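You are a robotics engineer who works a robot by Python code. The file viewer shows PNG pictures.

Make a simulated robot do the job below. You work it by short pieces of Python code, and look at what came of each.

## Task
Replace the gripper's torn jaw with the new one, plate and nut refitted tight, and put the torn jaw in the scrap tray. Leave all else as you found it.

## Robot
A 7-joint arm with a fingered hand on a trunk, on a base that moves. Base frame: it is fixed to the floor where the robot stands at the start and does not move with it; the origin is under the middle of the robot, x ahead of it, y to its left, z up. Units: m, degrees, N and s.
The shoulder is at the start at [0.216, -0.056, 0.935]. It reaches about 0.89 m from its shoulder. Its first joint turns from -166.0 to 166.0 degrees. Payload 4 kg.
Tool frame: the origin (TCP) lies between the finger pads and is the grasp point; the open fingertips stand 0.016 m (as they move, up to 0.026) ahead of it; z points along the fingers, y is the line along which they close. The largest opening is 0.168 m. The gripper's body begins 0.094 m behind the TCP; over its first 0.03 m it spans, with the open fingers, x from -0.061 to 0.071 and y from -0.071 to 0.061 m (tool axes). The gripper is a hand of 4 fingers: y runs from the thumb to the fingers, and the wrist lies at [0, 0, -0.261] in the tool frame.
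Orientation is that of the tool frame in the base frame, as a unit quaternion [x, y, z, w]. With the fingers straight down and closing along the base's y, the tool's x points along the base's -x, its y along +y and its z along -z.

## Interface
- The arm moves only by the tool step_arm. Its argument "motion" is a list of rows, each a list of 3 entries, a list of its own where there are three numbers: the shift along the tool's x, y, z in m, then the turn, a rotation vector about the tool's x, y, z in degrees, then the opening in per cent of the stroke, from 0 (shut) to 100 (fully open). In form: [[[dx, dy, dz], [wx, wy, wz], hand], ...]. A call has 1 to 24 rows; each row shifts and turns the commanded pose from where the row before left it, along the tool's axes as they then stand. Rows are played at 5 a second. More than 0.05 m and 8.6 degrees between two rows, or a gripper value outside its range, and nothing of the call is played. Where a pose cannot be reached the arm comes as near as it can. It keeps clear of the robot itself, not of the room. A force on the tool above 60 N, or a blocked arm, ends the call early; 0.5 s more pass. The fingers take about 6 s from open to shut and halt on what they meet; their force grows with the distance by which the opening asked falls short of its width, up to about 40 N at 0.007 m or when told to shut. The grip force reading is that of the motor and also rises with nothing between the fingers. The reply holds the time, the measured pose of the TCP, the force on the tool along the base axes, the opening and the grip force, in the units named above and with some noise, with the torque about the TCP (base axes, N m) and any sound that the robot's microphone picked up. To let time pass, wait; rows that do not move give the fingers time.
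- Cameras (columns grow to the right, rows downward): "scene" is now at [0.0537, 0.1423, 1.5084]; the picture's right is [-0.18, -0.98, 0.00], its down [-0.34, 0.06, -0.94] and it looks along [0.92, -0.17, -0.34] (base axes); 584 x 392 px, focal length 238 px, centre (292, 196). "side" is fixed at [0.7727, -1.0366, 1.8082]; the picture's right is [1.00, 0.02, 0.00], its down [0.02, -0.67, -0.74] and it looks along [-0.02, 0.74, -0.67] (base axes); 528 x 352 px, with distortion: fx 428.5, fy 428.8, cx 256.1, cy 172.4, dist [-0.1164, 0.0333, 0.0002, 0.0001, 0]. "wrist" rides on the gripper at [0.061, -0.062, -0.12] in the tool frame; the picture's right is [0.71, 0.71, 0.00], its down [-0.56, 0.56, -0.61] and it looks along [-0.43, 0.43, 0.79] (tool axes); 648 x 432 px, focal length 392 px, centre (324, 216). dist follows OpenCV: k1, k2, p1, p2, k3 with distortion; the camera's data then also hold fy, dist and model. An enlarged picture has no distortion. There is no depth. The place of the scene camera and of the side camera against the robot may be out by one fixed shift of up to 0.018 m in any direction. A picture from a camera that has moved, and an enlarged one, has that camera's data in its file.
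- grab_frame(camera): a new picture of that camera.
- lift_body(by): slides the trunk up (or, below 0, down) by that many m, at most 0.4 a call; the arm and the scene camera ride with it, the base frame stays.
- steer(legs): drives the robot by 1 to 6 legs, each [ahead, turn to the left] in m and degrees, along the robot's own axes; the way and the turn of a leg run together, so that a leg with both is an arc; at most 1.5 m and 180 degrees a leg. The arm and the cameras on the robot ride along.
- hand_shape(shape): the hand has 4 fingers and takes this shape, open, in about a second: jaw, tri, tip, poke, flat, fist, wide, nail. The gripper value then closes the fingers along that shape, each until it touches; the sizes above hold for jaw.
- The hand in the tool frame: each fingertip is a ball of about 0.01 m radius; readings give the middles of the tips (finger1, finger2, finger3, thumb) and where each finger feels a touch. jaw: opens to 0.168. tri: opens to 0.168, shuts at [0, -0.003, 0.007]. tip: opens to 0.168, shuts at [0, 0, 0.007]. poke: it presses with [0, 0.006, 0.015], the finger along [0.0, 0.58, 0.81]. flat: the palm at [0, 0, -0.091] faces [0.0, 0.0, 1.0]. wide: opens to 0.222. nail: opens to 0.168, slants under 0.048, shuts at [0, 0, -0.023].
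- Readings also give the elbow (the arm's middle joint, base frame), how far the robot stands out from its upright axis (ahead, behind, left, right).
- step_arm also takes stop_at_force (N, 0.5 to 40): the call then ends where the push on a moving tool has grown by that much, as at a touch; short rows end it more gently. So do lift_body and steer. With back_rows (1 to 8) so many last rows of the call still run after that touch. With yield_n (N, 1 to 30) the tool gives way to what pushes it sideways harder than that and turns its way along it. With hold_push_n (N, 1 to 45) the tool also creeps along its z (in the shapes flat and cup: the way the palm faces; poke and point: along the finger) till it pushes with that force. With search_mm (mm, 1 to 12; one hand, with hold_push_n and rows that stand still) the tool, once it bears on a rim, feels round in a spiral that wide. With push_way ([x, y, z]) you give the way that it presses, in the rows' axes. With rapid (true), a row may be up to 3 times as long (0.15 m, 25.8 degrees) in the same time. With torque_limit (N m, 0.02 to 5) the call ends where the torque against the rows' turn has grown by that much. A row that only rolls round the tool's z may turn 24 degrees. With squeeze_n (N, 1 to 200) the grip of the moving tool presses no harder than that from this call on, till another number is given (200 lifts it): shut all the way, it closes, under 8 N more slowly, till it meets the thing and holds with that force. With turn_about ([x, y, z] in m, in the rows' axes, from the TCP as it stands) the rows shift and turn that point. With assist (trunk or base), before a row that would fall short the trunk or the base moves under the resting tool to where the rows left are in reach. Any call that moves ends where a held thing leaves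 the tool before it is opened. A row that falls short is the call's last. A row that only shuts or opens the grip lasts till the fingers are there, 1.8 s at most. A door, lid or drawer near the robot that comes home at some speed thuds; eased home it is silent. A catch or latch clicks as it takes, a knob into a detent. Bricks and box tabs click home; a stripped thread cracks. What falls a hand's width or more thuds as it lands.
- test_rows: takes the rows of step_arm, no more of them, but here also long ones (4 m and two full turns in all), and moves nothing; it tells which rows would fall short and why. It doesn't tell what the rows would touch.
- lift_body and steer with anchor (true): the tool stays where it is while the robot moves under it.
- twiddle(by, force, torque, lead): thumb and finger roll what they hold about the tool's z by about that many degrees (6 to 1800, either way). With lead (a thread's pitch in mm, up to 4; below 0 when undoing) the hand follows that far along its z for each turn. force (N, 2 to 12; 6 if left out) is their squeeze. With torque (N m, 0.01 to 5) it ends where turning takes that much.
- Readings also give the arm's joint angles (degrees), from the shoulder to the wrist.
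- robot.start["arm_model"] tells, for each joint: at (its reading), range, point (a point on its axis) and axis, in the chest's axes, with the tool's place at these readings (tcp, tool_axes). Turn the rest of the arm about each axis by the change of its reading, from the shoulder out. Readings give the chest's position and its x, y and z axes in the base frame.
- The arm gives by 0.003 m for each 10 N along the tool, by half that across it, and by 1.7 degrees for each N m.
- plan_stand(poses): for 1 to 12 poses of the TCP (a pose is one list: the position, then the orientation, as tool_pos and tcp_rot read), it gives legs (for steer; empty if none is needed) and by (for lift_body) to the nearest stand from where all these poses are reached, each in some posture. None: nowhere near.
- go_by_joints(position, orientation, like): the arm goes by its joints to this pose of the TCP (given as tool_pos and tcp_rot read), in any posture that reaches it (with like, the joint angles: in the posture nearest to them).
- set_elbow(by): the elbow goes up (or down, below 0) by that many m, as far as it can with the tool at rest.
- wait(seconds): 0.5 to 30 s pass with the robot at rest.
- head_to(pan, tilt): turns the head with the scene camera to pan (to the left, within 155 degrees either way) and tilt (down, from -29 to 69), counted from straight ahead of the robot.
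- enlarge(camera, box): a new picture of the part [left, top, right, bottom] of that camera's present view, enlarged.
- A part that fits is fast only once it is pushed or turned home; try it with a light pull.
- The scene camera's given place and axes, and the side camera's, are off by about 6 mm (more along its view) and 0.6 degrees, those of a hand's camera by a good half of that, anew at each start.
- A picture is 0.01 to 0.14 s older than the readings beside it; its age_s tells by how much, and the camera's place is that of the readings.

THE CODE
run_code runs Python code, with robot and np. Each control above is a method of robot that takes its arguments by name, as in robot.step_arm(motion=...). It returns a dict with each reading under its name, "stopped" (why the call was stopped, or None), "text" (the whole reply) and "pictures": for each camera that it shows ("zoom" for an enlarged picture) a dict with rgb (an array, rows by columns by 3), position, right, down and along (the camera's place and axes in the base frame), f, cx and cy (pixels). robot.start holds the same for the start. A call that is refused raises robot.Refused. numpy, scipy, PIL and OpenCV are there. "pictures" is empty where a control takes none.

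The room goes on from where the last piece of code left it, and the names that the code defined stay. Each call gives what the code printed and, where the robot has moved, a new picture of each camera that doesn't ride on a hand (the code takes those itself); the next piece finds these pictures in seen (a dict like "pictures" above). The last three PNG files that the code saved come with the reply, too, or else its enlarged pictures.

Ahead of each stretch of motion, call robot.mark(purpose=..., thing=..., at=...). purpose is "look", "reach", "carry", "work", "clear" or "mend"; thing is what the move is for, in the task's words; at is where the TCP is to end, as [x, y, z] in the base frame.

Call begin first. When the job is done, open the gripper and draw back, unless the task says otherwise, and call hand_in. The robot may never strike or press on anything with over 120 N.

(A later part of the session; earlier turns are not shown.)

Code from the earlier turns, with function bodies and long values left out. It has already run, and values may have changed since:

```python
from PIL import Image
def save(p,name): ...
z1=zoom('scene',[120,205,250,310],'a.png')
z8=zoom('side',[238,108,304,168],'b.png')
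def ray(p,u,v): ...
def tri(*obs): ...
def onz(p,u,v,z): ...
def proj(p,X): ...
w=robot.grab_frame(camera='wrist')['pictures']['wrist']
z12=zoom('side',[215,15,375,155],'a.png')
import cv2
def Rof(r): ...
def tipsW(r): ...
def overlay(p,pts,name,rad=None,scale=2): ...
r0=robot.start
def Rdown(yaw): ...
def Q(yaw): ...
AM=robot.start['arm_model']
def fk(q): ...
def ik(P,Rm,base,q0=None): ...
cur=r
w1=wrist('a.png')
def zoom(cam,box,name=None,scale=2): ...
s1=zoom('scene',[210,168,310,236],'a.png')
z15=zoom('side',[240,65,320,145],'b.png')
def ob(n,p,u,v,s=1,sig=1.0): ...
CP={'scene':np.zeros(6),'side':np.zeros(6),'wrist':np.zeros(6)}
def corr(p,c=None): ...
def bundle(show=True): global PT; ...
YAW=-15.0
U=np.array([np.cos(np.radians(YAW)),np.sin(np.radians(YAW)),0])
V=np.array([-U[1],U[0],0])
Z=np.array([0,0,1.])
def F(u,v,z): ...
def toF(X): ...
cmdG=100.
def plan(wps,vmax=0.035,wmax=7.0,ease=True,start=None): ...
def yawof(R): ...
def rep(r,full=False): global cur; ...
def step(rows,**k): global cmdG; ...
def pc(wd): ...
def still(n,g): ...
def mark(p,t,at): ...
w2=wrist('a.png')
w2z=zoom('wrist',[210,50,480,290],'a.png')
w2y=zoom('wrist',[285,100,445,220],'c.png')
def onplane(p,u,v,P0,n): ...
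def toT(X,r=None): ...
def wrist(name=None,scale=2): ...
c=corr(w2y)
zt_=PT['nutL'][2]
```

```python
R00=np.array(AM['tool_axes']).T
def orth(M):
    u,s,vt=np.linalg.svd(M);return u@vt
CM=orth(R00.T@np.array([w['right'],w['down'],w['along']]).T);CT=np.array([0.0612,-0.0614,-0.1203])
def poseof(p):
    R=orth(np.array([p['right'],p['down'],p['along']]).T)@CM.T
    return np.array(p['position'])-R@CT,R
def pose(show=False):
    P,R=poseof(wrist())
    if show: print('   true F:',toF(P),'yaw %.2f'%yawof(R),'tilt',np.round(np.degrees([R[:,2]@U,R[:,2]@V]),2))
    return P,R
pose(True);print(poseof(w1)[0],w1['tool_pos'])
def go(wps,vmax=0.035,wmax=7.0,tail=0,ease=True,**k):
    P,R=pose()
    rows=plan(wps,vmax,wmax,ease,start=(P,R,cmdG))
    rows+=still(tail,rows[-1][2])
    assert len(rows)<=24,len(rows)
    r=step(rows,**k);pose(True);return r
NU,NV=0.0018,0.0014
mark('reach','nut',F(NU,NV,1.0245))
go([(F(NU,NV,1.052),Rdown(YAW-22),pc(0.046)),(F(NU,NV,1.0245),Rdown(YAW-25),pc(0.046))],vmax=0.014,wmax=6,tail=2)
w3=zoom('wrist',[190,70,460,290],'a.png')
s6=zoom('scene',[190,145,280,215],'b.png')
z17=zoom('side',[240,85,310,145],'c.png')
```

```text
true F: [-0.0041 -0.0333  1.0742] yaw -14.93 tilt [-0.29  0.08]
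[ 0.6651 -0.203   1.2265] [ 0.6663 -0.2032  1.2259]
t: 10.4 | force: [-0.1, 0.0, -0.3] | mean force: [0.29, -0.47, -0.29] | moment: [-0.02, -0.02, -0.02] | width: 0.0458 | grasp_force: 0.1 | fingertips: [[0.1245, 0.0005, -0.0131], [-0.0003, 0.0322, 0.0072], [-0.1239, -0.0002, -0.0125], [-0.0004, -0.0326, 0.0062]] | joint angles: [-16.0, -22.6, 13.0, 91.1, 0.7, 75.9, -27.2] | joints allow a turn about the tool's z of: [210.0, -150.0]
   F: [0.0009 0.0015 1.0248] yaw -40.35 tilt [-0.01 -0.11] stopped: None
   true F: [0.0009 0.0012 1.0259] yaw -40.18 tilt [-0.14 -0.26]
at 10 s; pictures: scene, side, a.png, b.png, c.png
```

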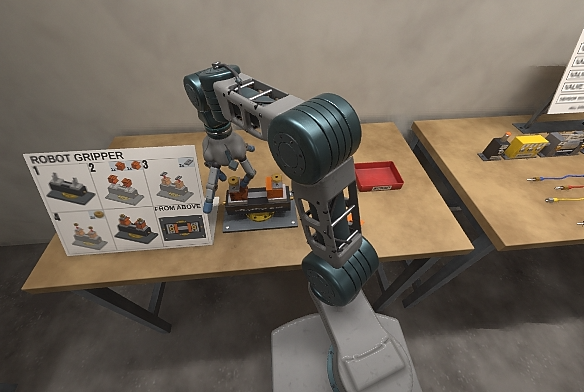

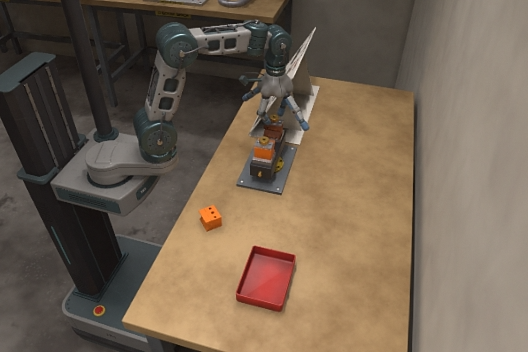

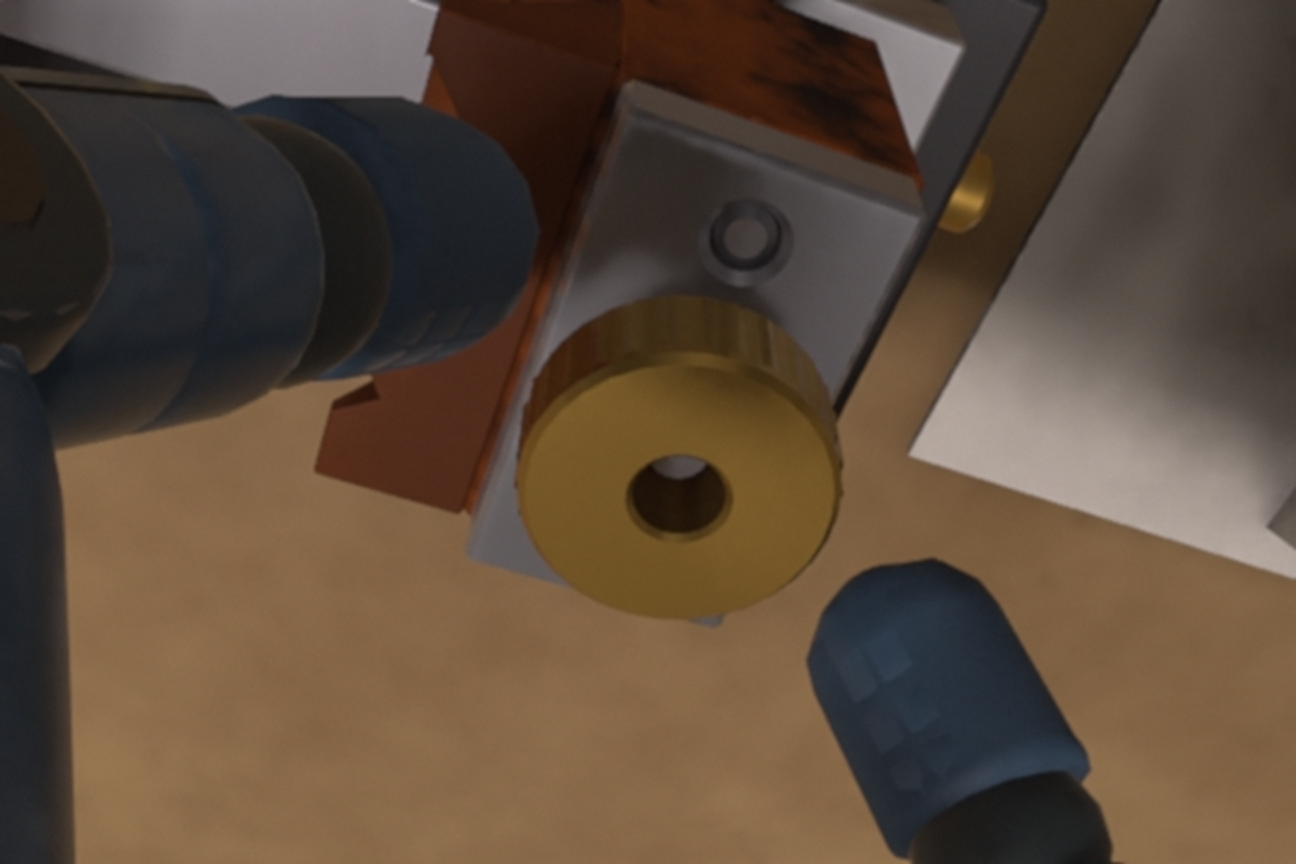

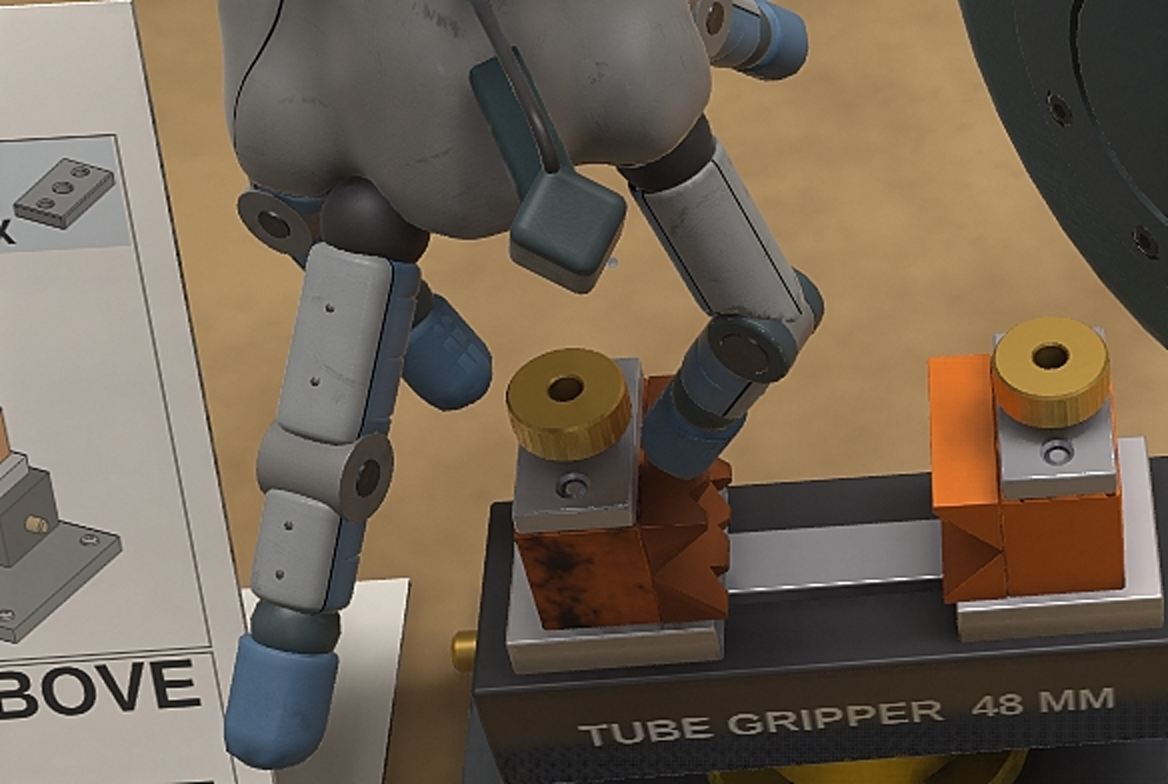

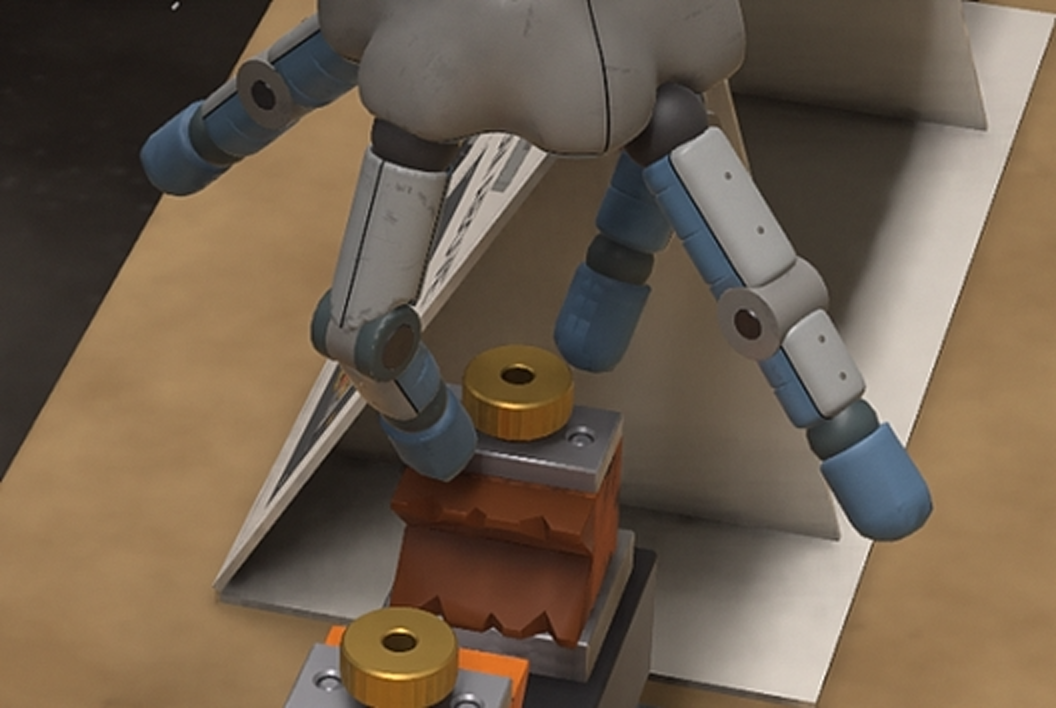

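```python
r3=cur
for n in ['nutL','dLn','pLa','pLb','pLd']: print(n,proj(corr(w3),PT[n])*2)
ob('nutL',w3,680,498,2);ob('dLn',w3,746,243,2);ob('pLa',w3,632,108,2,3);ob('pLb',w3,923,213,2,3);ob('pLd',w3,468,556,2,3);ob('lipLf',w3,315,471,2);ob('carLb',w3,963,46,2,2)
ob('nutL',s6,565,388,2);ob('nutR',s6,1050,355,2);ob('dLn',s6,573,486,2);ob('dRn',s6,1057,452,2)
ob('nutL',z17,518,374,2);ob('nutR',z17,399,640,2);ob('dLf',z17,581,437,2);ob('dRn',z17,329,680,2)
bundle(False);print({k:(v[:3]*1000,np.degrees(v[3:])) for k,v in CP.items()})
for n in ['nutL','dLn','dLf','pLa','pLb','pLd','c3b']: print(n,toF(PT[n]),toT(PT[n]))
pts=list(tipsW(cur))
overlay(corr(w3),pts,'a.png',0.0094,1);overlay(corr(s6),pts,'b.png',0.0094,2);overlay(corr(z17),pts,'c.png',0.0094,2)
```

```text
nutL [683.2599 506.8647]
dLn [748.7304 250.465 ]
pLa [628.1567 117.9183]
pLb [928.098 224.981]
pLd [472.5244 564.3453]
{'scene': (array([-4.1735, -2.9146, -2.4022]), array([-0.2529,  0.1548, -0.2527])), 'side': (array([ 4.0938, -2.5808, -7.4551]), array([-0.2403,  0.2785,  0.0301])), 'wrist': (array([-1.2672, -1.9875,  9.1697]), array([-0.2133, -0.3227, -0.0435]))}
nutL [0.0007 0.0022 1.0215] [0.0006 0.0006 0.0033]
dLn [-0.0183  0.002   1.0052] [ 0.0176 -0.0077  0.0196]
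dLf [0.0193 0.0026 1.0043] [-0.0162  0.0089  0.0205]
pLa [-0.0262 -0.0124  1.0039] [ 0.0186 -0.0241  0.021 ]
pLb [-0.0262  0.0167  1.0047] [0.031  0.0022 0.0201]
pLd [ 0.0272 -0.0124  1.0044] [-0.0297 -0.0012  0.0205]
c3b [-0.0966 -0.3838  0.8588] [-0.0767 -0.3896  0.1668]
at 10 s; pictures: a.png, b.png, c.png
```

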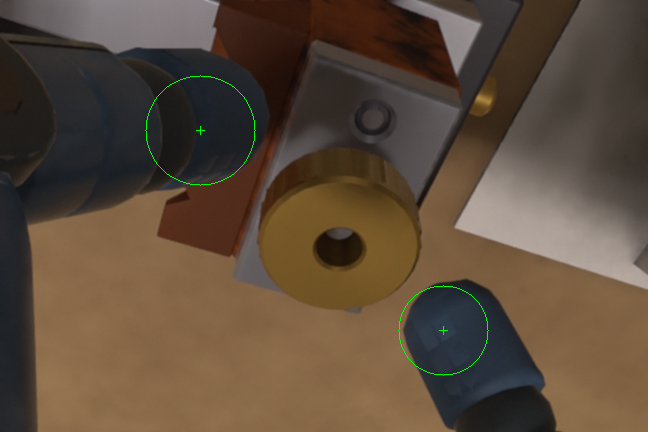

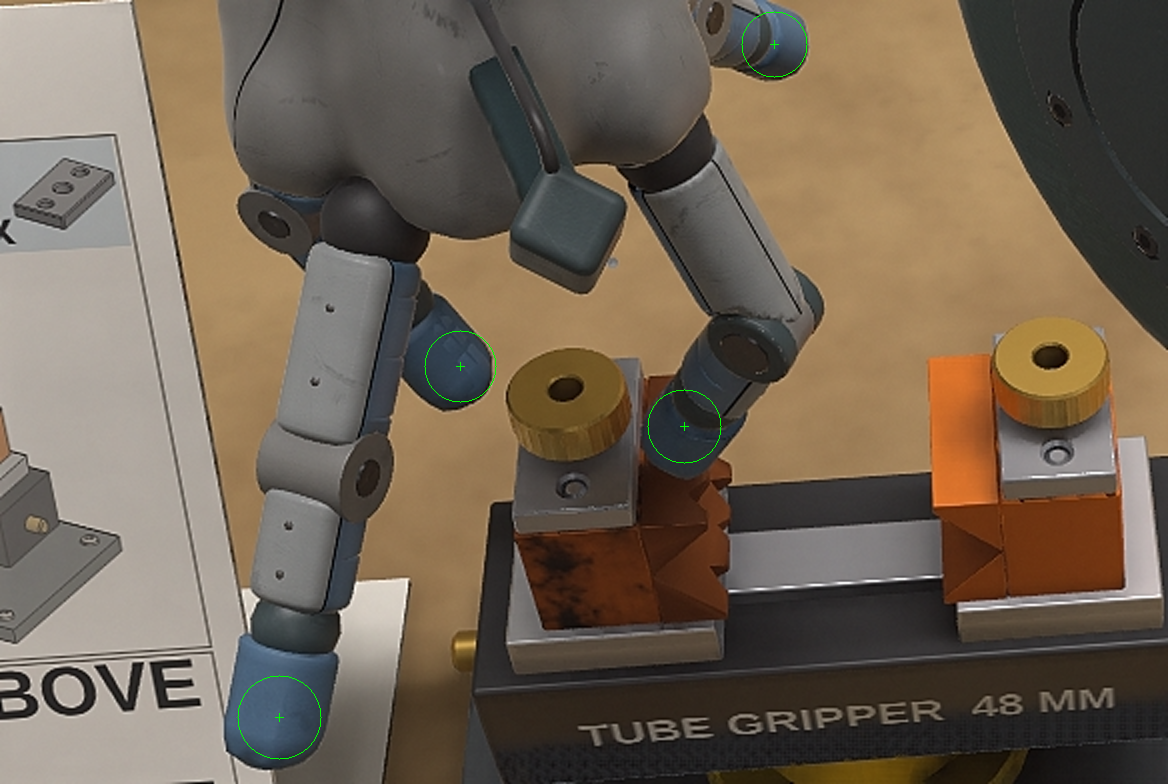

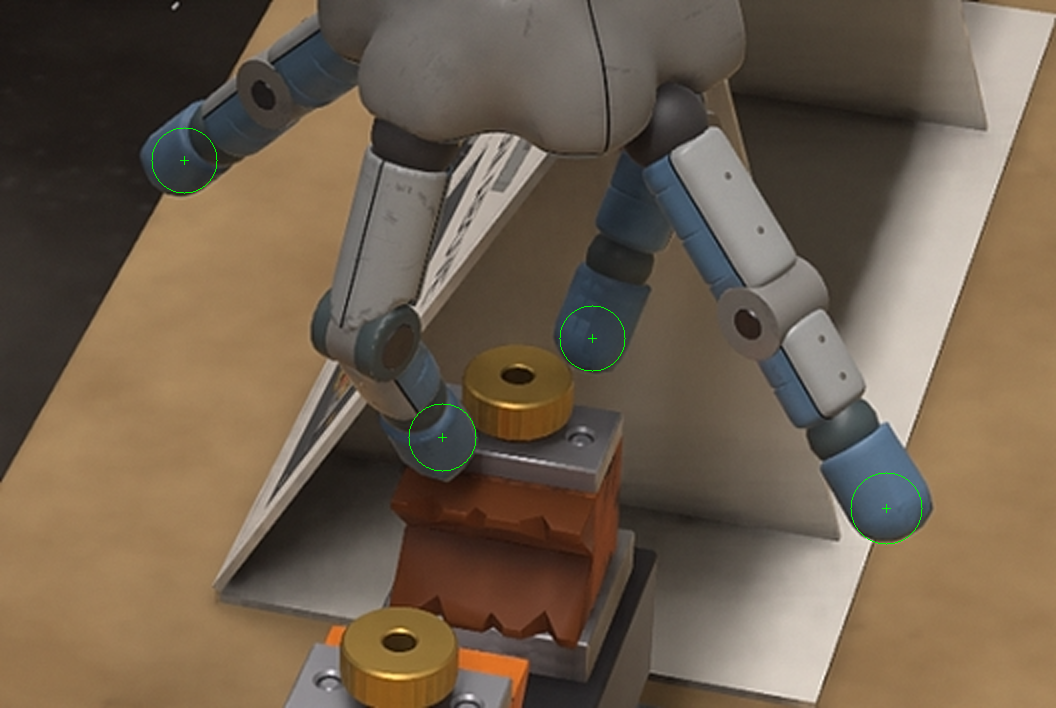

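```python
mark('work','nut',F(NU,NV,1.0235))
step([[[0,0,0.0015],[0,0,0],pc(0.038)]]+still(3,0),squeeze_n=20);pose(True)
w4=zoom('wrist',[190,70,460,290],'a.png',1)
```

```text
t: 13.2 | force: [-0.2, -0.9, -0.7] | mean force: [-0.1, 0.26, -0.11] | moment: [0.02, -0.01, 0.0] | width: 0.0276 | grasp_force: 19.8 | fingertips: [[0.1038, -0.0002, 0.0017], [0.0, 0.0204, 0.0054], [-0.1042, -0.0003, 0.0017], [-0.0002, -0.0216, 0.0043]] | touch: [-, [0.0011, 0.0136, 0.0056], -, [-0.0013, -0.015, 0.0053]] | joint angles: [-16.0, -22.6, 13.2, 91.3, 0.6, 75.7, -27.1] | joints allow a turn about the tool's z of: [210.0, -150.0]
   F: [0.0025 0.0009 1.0241] yaw -40.35 tilt [-0.01 -0.11] stopped: None
   true F: [0.0022 0.0006 1.0245] yaw -40.21 tilt [-0.11 -0.24]
at 13 s; pictures: scene, side, a.png
```

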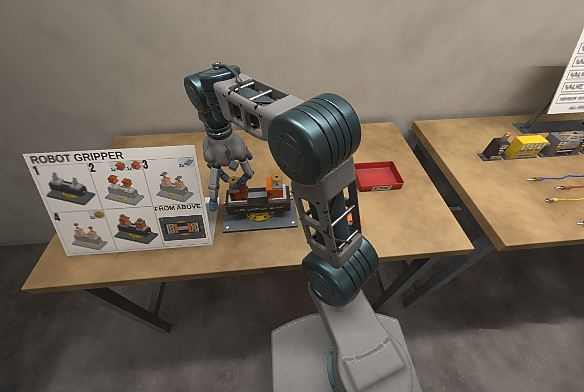

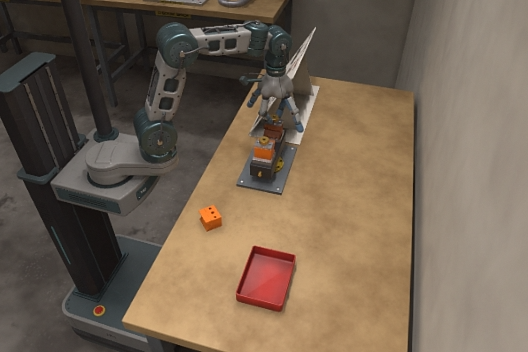

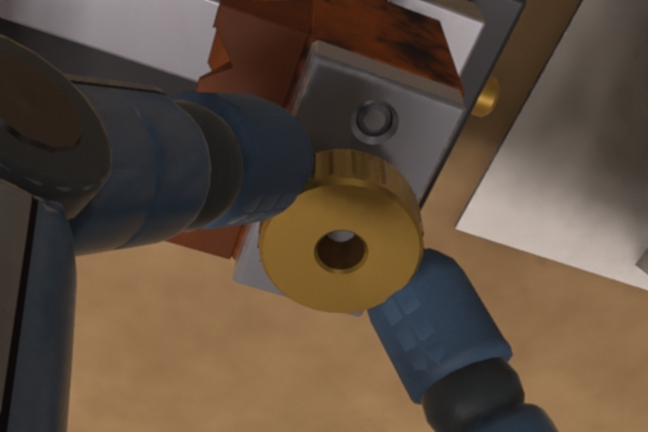

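```python
step([[[0,0,0],[0,0,-5],0] for _ in range(5)],torque_limit=0.7);pose(True)
w5=zoom('wrist',[190,70,460,290],'a.png',1)
s7=zoom('scene',[205,160,285,210],'b.png')
```

```text
t: 14.6 | force: [0.0, 2.0, 0.3] | moment: [0.06, -0.03, -0.03] | width: 0.0276 | grasp_force: 19.6 | fingertips: [[0.0978, -0.0003, 0.0051], [0.0, 0.0204, 0.0054], [-0.0978, -0.0001, 0.0057], [-0.0002, -0.0216, 0.0043]] | touch: [-, [0.0014, 0.0156, 0.0064], -, [-0.001, -0.0153, 0.0052]] | joint angles: [-12.9, -26.9, 13.4, 91.0, 0.8, 75.2, -51.5] | joints allow a turn about the tool's z of: [240.0, -120.0]
   F: [0.0023 0.0006 1.024 ] yaw -14.82 tilt [0.45 0.06] stopped: None
   true F: [0.0014 0.0011 1.0239] yaw -14.83 tilt [ 0.38 -0.04]
at 15 s; pictures: scene, side, a.png, b.png
```

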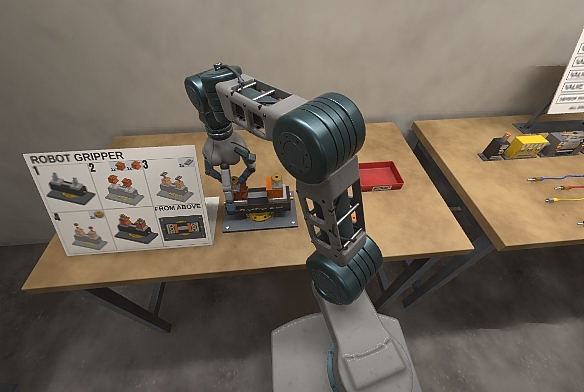

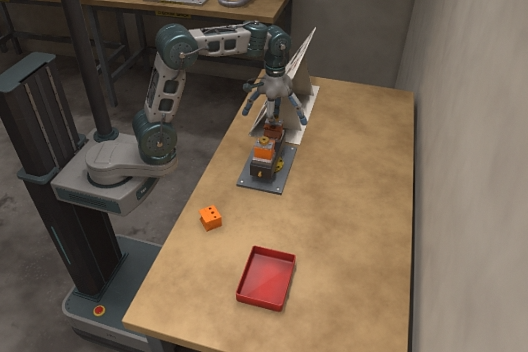

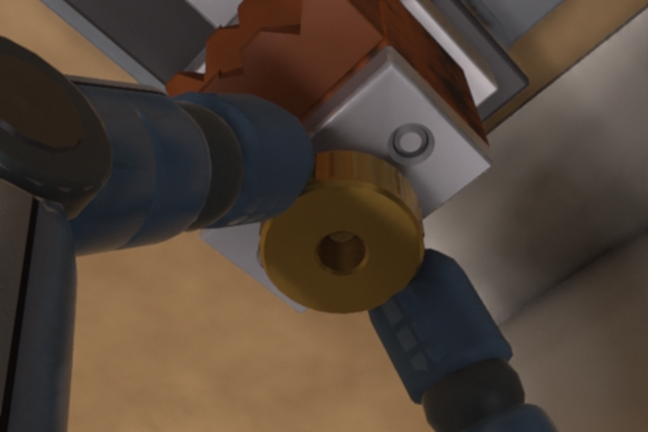

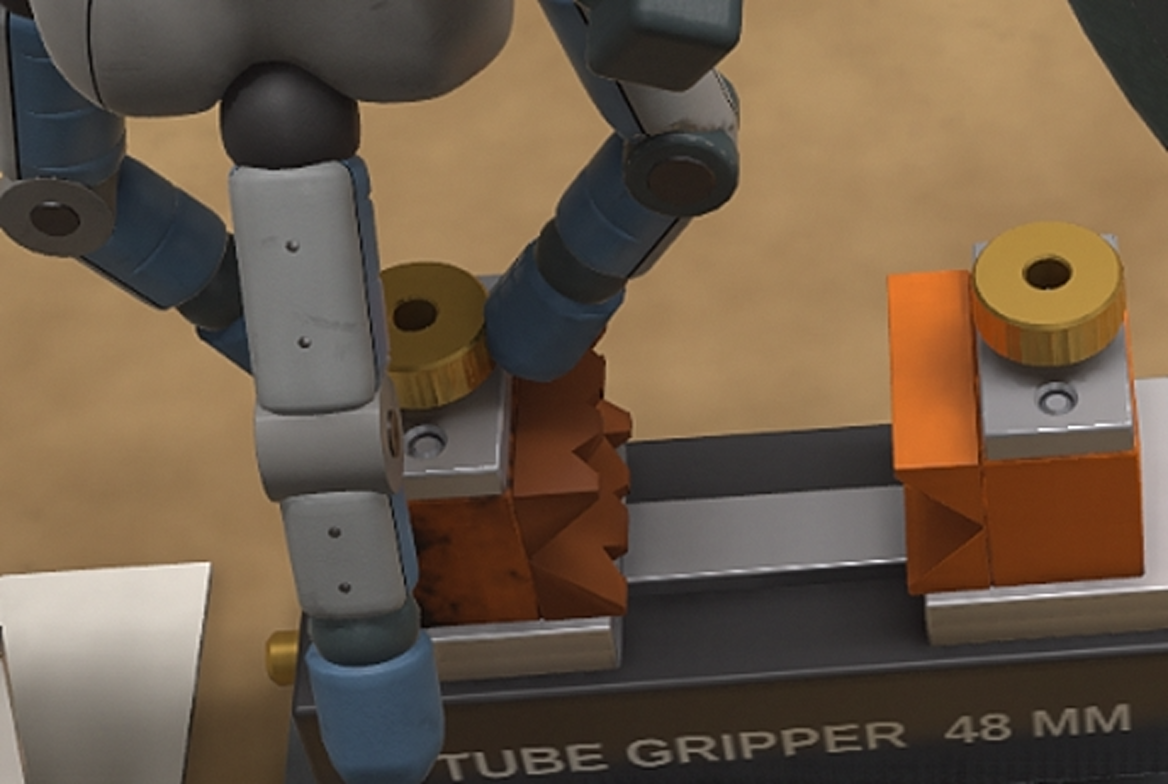

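```python
mark('work','nut',F(NU,NV,1.029))
rep(robot.twiddle(by=-360,force=6,lead=-1.5));pose(True)
w6=zoom('wrist',[190,70,460,290],'a.png',1)
s8=zoom('scene',[205,160,285,210],'b.png')
```

```text
t: 54.0 | force: [0.0, 0.0, -0.1] | mean force: [-0.45, -0.55, -0.33] | moment: [-0.03, 0.01, -0.02] | width: 0.0386 | grasp_force: 0.2 | fingertips: [[0.1202, 0.0002, -0.01], [0.0002, 0.028, 0.0063], [-0.1236, -0.0003, -0.0118], [0.0, -0.0275, 0.0058]] | joint angles: [-36.3, 5.8, 10.8, 94.1, 2.7, 74.7, 116.8] | fingers rolled: -360.0 | strokes: 6
   F: [0.0028 0.0006 1.0258] yaw 165.75 tilt [ 0.63 -0.38] stopped: None
   true F: [0.0036 0.0012 1.0254] yaw 165.85 tilt [ 0.67 -0.33]
at 54 s; pictures: scene, side, a.png, b.png
```

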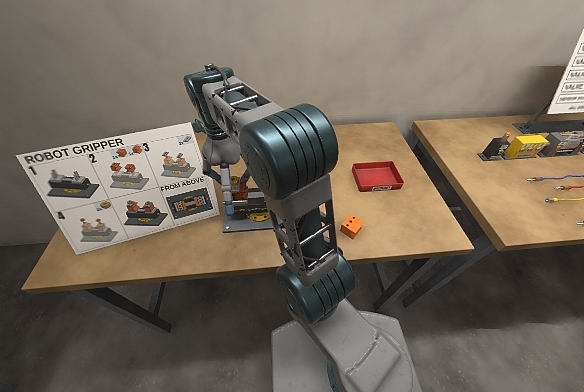

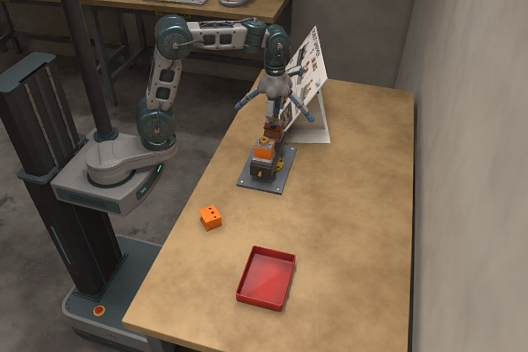

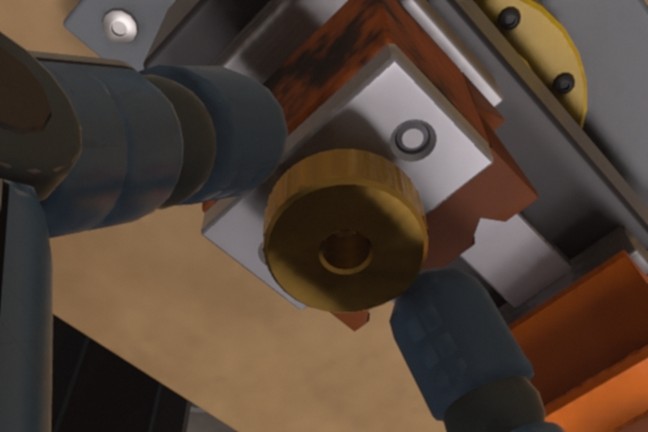

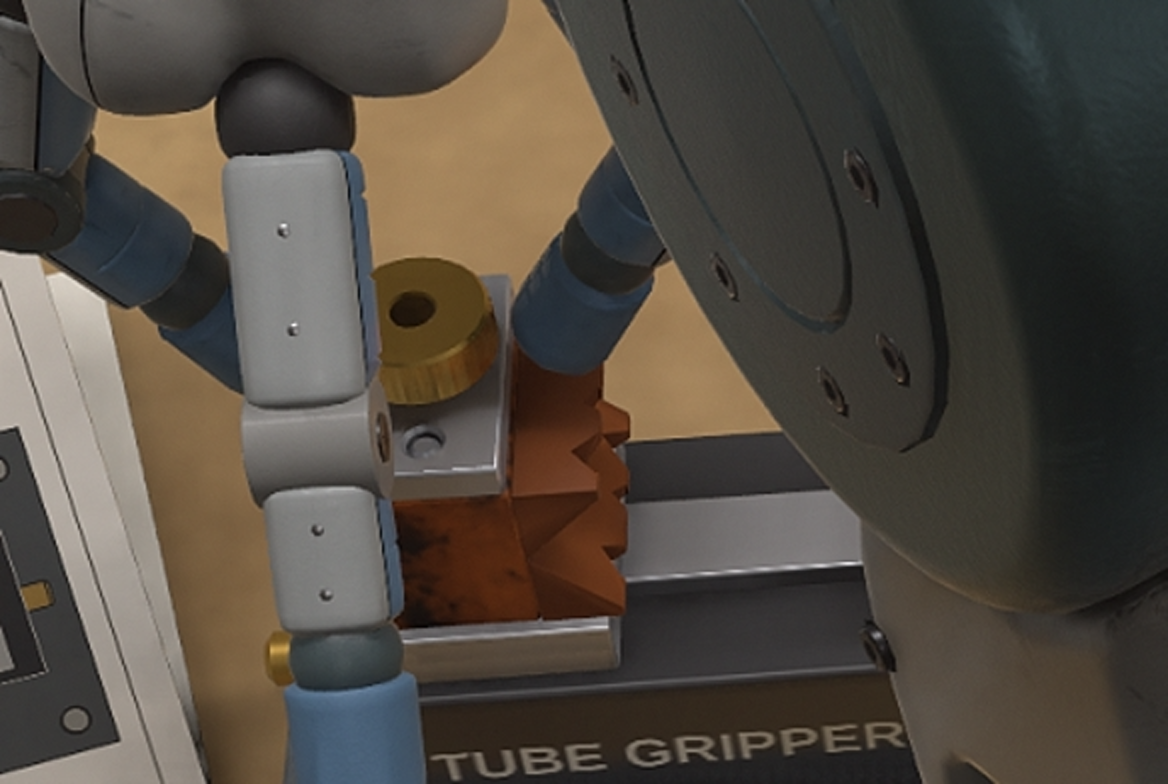

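```python
print(cur['text'])
s9=zoom('scene',[5,110,245,270],'a.png')
z18=zoom('side',[225,15,365,155],'b.png')
w7=wrist('c.png')
```

```text
t: 54.0
tool_pos: [0.8174, 0.1004, 1.0258]
tcp_rot: [0.992, -0.124, 0.005, 0.004]
force: [0.0, 0.0, -0.1]
mean force: [-0.45, -0.55, -0.33]
moment: [-0.03, 0.01, -0.02]
width: 0.0386
grasp_force: 0.2
shape: tip
fingertips: [[0.1202, 0.0002, -0.01], [0.0002, 0.028, 0.0063], [-0.1236, -0.0003, -0.0118], [0.0, -0.0275, 0.0058]]
joint angles: [-36.3, 5.8, 10.8, 94.1, 2.7, 74.7, 116.8]
elbow: [0.5377, 0.0349, 1.3275]
trunk travel left (down, up): [-0.559, 0.031]
robot x, y, heading: [0.2429, -0.0327, -15.3]
stands out: [0.652, 0.255, 0.368, 0.267]
chest position: [0.2432, -0.0325, 1.075]
chest axes: [[0.9638, -0.2665, 0.0], [0.2665, 0.9638, -0.0002], [0.0001, 0.0001, 1.0]]
head pan, tilt: [-5.1, 50.1]
fingers rolled: -360.0
strokes: 6
at 54 s; pictures: a.png, b.png, c.png
```

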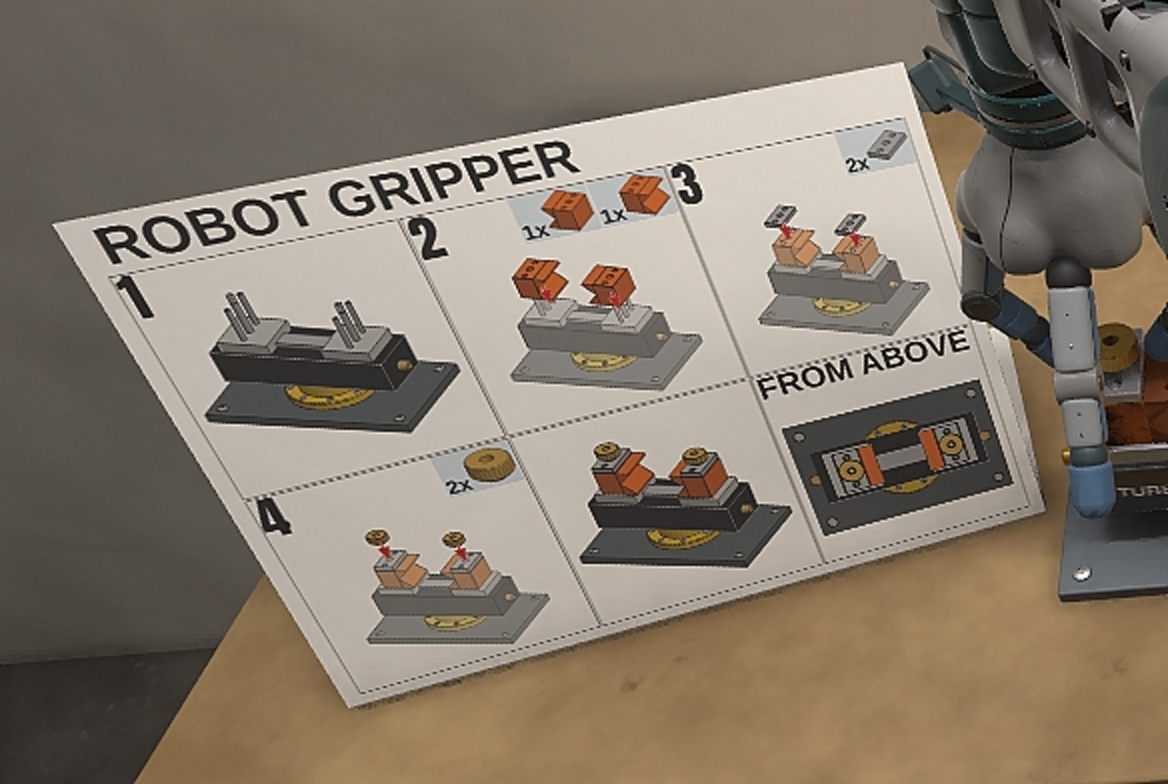

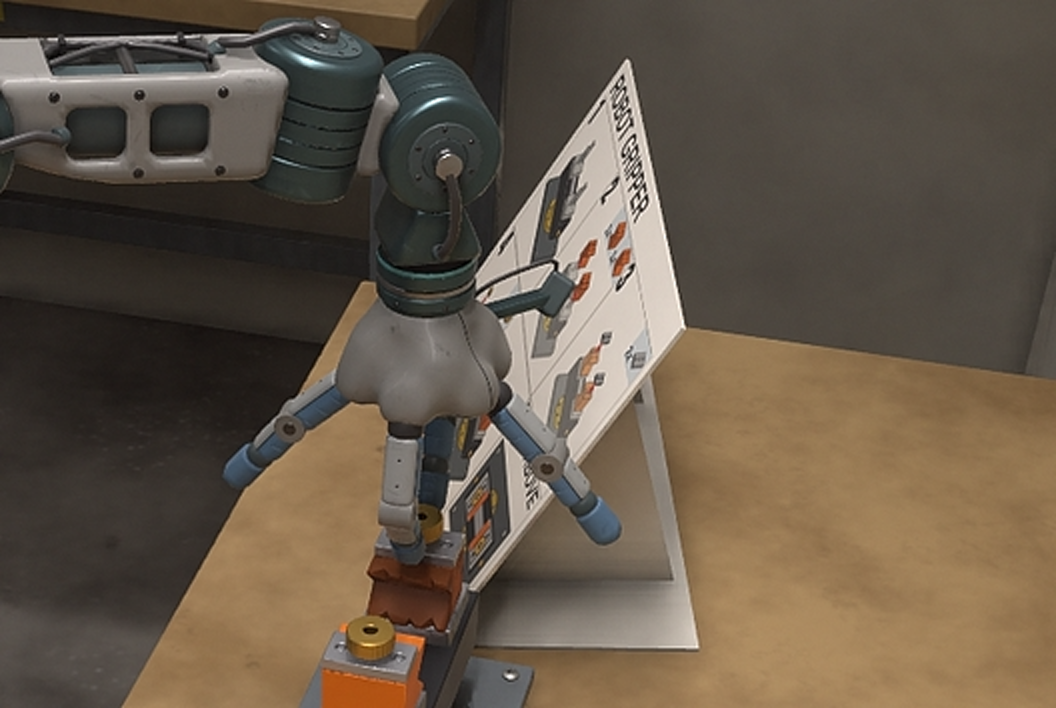

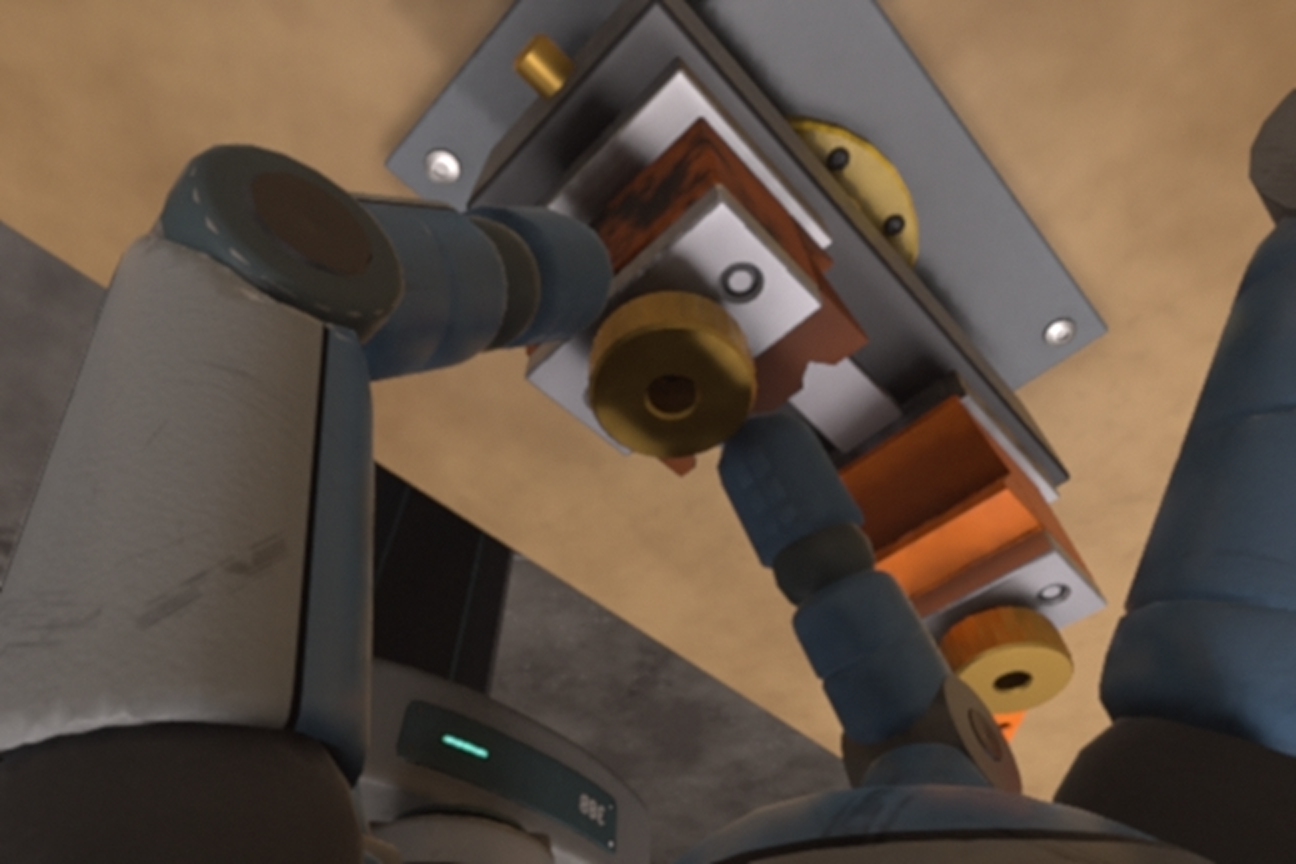

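```python
r6=cur
ob('dLf',w6,412,139);ob('sFR',w7,1060,333,2);ob('sNL',w7,442,167,2);ob('nutR',w7,1012,681,2);ob('dRf',w7,1054,594,2);ob('pLc',w6,393,58,1,3);ob('pLd',w6,494,163,1,3);ob('pLb',w6,201,234,1,3);ob('lipLf',w6,539,199)
ob('dLn',w5,411,143);ob('pLa',w5,390,62,1,3);ob('pLb',w5,492,167,1,3);ob('pLd',w5,200,238,1,3)
bundle(False);print({k:(v[:3]*1000,np.degrees(v[3:])) for k,v in CP.items()})
for n in ['nutL','dLn','dLf','pLa','pLb','pLc','pLd','c3b','cardTR','cardBR']: print(n,toF(PT[n]))
def T(*o):
    x,e=tri(*[(corr(p),u,v) for p,u,v in o]);return toF(x),np.round(np.array(e)*1000,1)
print('old TL',T((z1,112,34),(z12,314,34)))
print('old BL',toF(onz(corr(z1),67,343,0.866)))
print('old back R',toF(onz(corr(z15),698/2,702/2,0.863)),'back L',toF(onz(corr(z15),877/2,190/2,0.863)))
print('new TR',T((s9,903/2,62/2),(z18,684/2,326/2)))
print('new TL',T((s9,52/2,222/2),(z18,627/2,60/2)))
print('new BR',toF(onz(corr(s9),1045/2,510/2,0.866)),'BL',toF(onz(corr(s9),348/2,707/2,0.866)))
print('new back R',toF(onz(corr(z18),698/2,648/2,0.863)))
print('support',toF(onz(corr(z18),672/2,580/2,0.863)))
for p,uv in [(s7,(415,314)),(s8,(412,309))]:
    print(toF(onplane(p,uv[0]/2,uv[1]/2,PT['nutL'],U)))
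```

```text
{'scene': (array([-3.7333, -5.9292, -2.7586]), array([-0.3661,  0.221 , -0.2464])), 'side': (array([  5.6222,  -2.6116, -14.2489]), array([-0.3132,  0.2848,  0.0047])), 'wrist': (array([-3.2335, -0.3387, 10.0629]), array([-0.0237, -0.3771, -0.0774]))}
nutL [0.0027 0.001  1.0219]
dLn [-0.0162  0.0007  1.0053]
dLf [0.0217 0.0013 1.0047]
pLa [-0.0241 -0.0136  1.0044]
pLb [-0.0239  0.0156  1.0047]
pLc [0.0296 0.0159 1.0047]
pLd [ 0.0294 -0.0136  1.0046]
c3b [-0.0948 -0.3862  0.858 ]
cardTR [0.0382 0.0843 1.1238]
cardBR [-0.1118  0.0859  0.8634]
old TL (array([0.0405, 0.5076, 1.1225]), array([1.2, 1.2]))
old BL [-0.1152  0.5019  0.866 ]
old back R [0.0816 0.0819 0.863 ] back L [0.0834 0.499  0.863 ]
new TR (array([0.1461, 0.1136, 1.1234]), array([1.2, 1.2]))
new TL (array([0.037 , 0.5184, 1.1227]), array([0.7, 0.7]))
new BR [-0.0017  0.0737  0.866 ] BL [-0.1101  0.4775  0.866 ]
new back R [0.1861 0.1211 0.863 ]
support [0.1544 0.198  0.863 ]
[0.0027 0.0008 1.0215]
[0.0027 0.0009 1.0231]
at 54 s; pictures: none, as the robot has not moved
```

```python
NU,NV=0.0027,0.0009
try: print(robot.test_rows(motion=[[[0,0,-0.0001],[0,0,-24],0]]*11)['text'])
except robot.Refused as e: print('ref',e)
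mark('work','nut',F(NU,NV,1.0245))
go([(F(NU,NV,1.0245),Rdown(-232),pc(0.0386))],wmax=8.4,ease=False)
rep(robot.hand_shape(shape='jaw'));cmdG=100
step(still(3,pc(0.038)));pose(True)
w8=zoom('wrist',[190,70,460,290],'a.png',1)
z19=zoom('side',[240,85,310,145],'b.png',1)
```

```text
every row is in reach
fingertips at the last pose, as now bent (base frame): [[0.775, -0.013, 1.038], [0.791, 0.11, 1.021], [0.86, 0.216, 1.038], [0.843, 0.091, 1.021]]
t: 55.5 | force: [0.2, 0.1, 0.2] | moment: [0.02, 0.01, -0.02] | width: 0.0398 | grasp_force: 0.0 | fingertips: [[0.1238, 0.0003, -0.0124], [-0.0002, 0.0291, 0.0056], [-0.1243, -0.0005, -0.0123], [0.0002, -0.0291, 0.0074]] | joint angles: [-41.2, 13.6, 11.7, 93.2, 0.6, 75.1, 153.8] | joints allow a turn about the tool's z of: [20.0, -340.0]
   F: [0.0006 0.0013 1.0238] yaw 127.64 tilt [ 0.2  -0.16] stopped: None
   true F: [0.0021 0.0017 1.0249] yaw 127.89 tilt [ 0.13 -0.16]
t: 56.4 | force: [-0.7, 0.1, -0.4] | moment: [0.0, -0.02, -0.02] | width: 0.1672 | grasp_force: 0.1 | fingertips: [[0.0937, -0.001, 0.0058], [0.0002, 0.0918, 0.0076], [-0.0938, 0.0, 0.0065], [0.0005, -0.0931, 0.0075]] | joint angles: [-41.2, 13.6, 11.7, 93.2, 0.7, 75.1, 153.5]
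   F: [0.0006 0.0012 1.0239] yaw 128.05 tilt [-0.02 -0.11] stopped: None
t: 59.3 | force: [0.6, -1.4, 0.9] | mean force: [-0.09, 0.11, 0.13] | moment: [0.0, -0.01, 0.0] | width: 0.0383 | grasp_force: 0.0 | fingertips: [[0.0274, 0.0008, 0.0071], [-0.0001, 0.0282, 0.0053], [-0.0281, -0.0005, 0.0068], [0.0002, -0.029, 0.0073]] | touch: [-, -, [-0.0287, 0.0042, 0.0179], -] | joint angles: [-41.2, 13.6, 11.7, 93.2, 0.7, 75.1, 153.5] | joints allow a turn about the tool's z of: [20.0, -340.0]
   F: [0.0006 0.0011 1.0242] yaw 128.05 tilt [-0.02 -0.11] stopped: None
   true F: [0.0016 0.001  1.0249] yaw 128.00 tilt [ 0.04 -0.17]
at 59 s; pictures: scene, side, a.png, b.png
```

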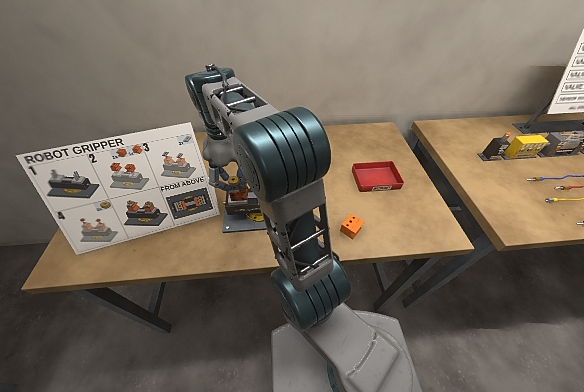

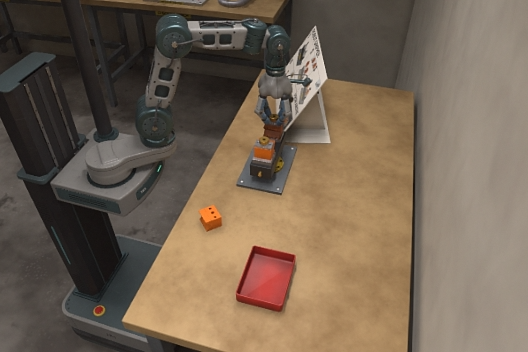

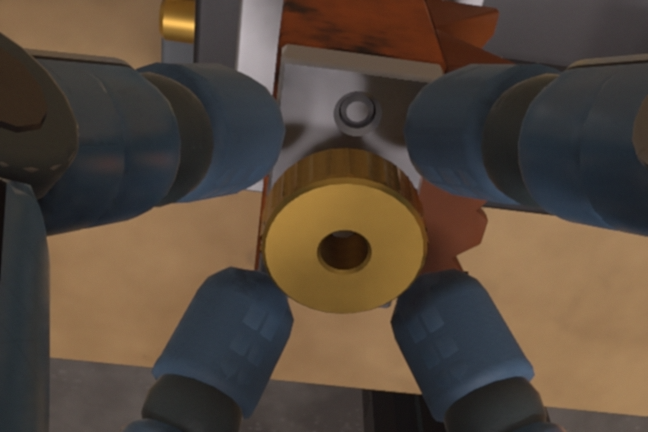

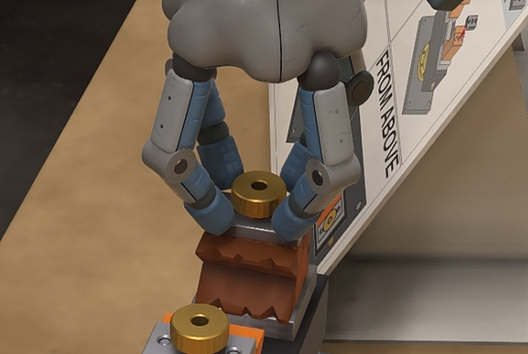

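```python
def sh(du,dv,dz,R=None):
    R=Rof(cur) if R is None else R
    return [float(x) for x in R.T@(du*U+dv*V+dz*Z)]
step([[sh(0.0008,0,0.002),[0,0,0],pc(0.038)]]+still(2,0),squeeze_n=8);pose(True)
w9=zoom('wrist',[190,70,460,290],'a.png',1)
def roll(deg,g,lead=0.0015,per=24):
    n=int(np.ceil(abs(deg)/per-1e-9));d=deg/n
    return [[[0,0,float(lead*d/360)],[0,0,float(d)],float(g)] for _ in range(n)]
rows=roll(-312,0)
print(robot.test_rows(motion=rows)['text'])
step(rows,torque_limit=0.4);pose(True)
w10=zoom('wrist',[190,70,460,290],'b.png',1)
s10=zoom('scene',[205,160,285,210],'c.png')
```

```text
t: 61.0 | force: [-0.3, 0.4, -0.2] | mean force: [0.87, 0.4, -0.11] | moment: [-0.02, -0.04, 0.02] | width: 0.0268 | grasp_force: 6.6 | fingertips: [[0.0216, 0.0009, 0.0067], [0.0004, 0.0232, 0.0064], [-0.0226, -0.0002, 0.0069], [0.0001, -0.0224, 0.0067]] | touch: [[0.0163, 0.0014, 0.0069], [0.0, 0.0147, 0.0063], [-0.0144, -0.0003, 0.0074], [0.0002, -0.0153, 0.0055]] | joint angles: [-41.1, 13.5, 11.9, 92.6, 0.7, 75.5, 153.5] | joints allow a turn about the tool's z of: [20.0, -340.0]
   F: [0.0027 0.0008 1.0267] yaw 128.05 tilt [0. 0.] stopped: None
   true F: [0.0032 0.0001 1.0255] yaw 128.11 tilt [ 0.17 -0.22]
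every row is in reach
fingertips at the last pose, as now bent (base frame): [[0.813, 0.079, 1.021], [0.794, 0.105, 1.022], [0.821, 0.122, 1.021], [0.838, 0.097, 1.022]]
t: 64.4 | force: [1.8, 2.3, -1.1] | moment: [0.04, 0.01, -0.02] | width: 0.0273 | grasp_force: 8.0 | fingertips: [[0.0216, 0.0009, 0.0067], [-0.0003, 0.0216, 0.0059], [-0.0226, -0.0002, 0.0069], [0.0001, -0.0224, 0.0067]] | touch: [[0.0153, 0.0003, 0.0073], [-0.0011, 0.0152, 0.0064], [-0.015, -0.0002, 0.0071], [0.0011, -0.0145, 0.0059]] | joint angles: [-2.7, -40.2, 17.5, 84.8, -0.4, 77.8, -142.3] | joints allow a turn about the tool's z of: [330.0, -30.0]
   F: [0.003  0.0008 1.0278] yaw 80.02 tilt [-0.09  0.07] stopped: None
   true F: [ 0.0025 -0.0011  1.0281] yaw 80.21 tilt [-0.05 -0.07]
at 64 s; pictures: scene, side, a.png, b.png, c.png
```

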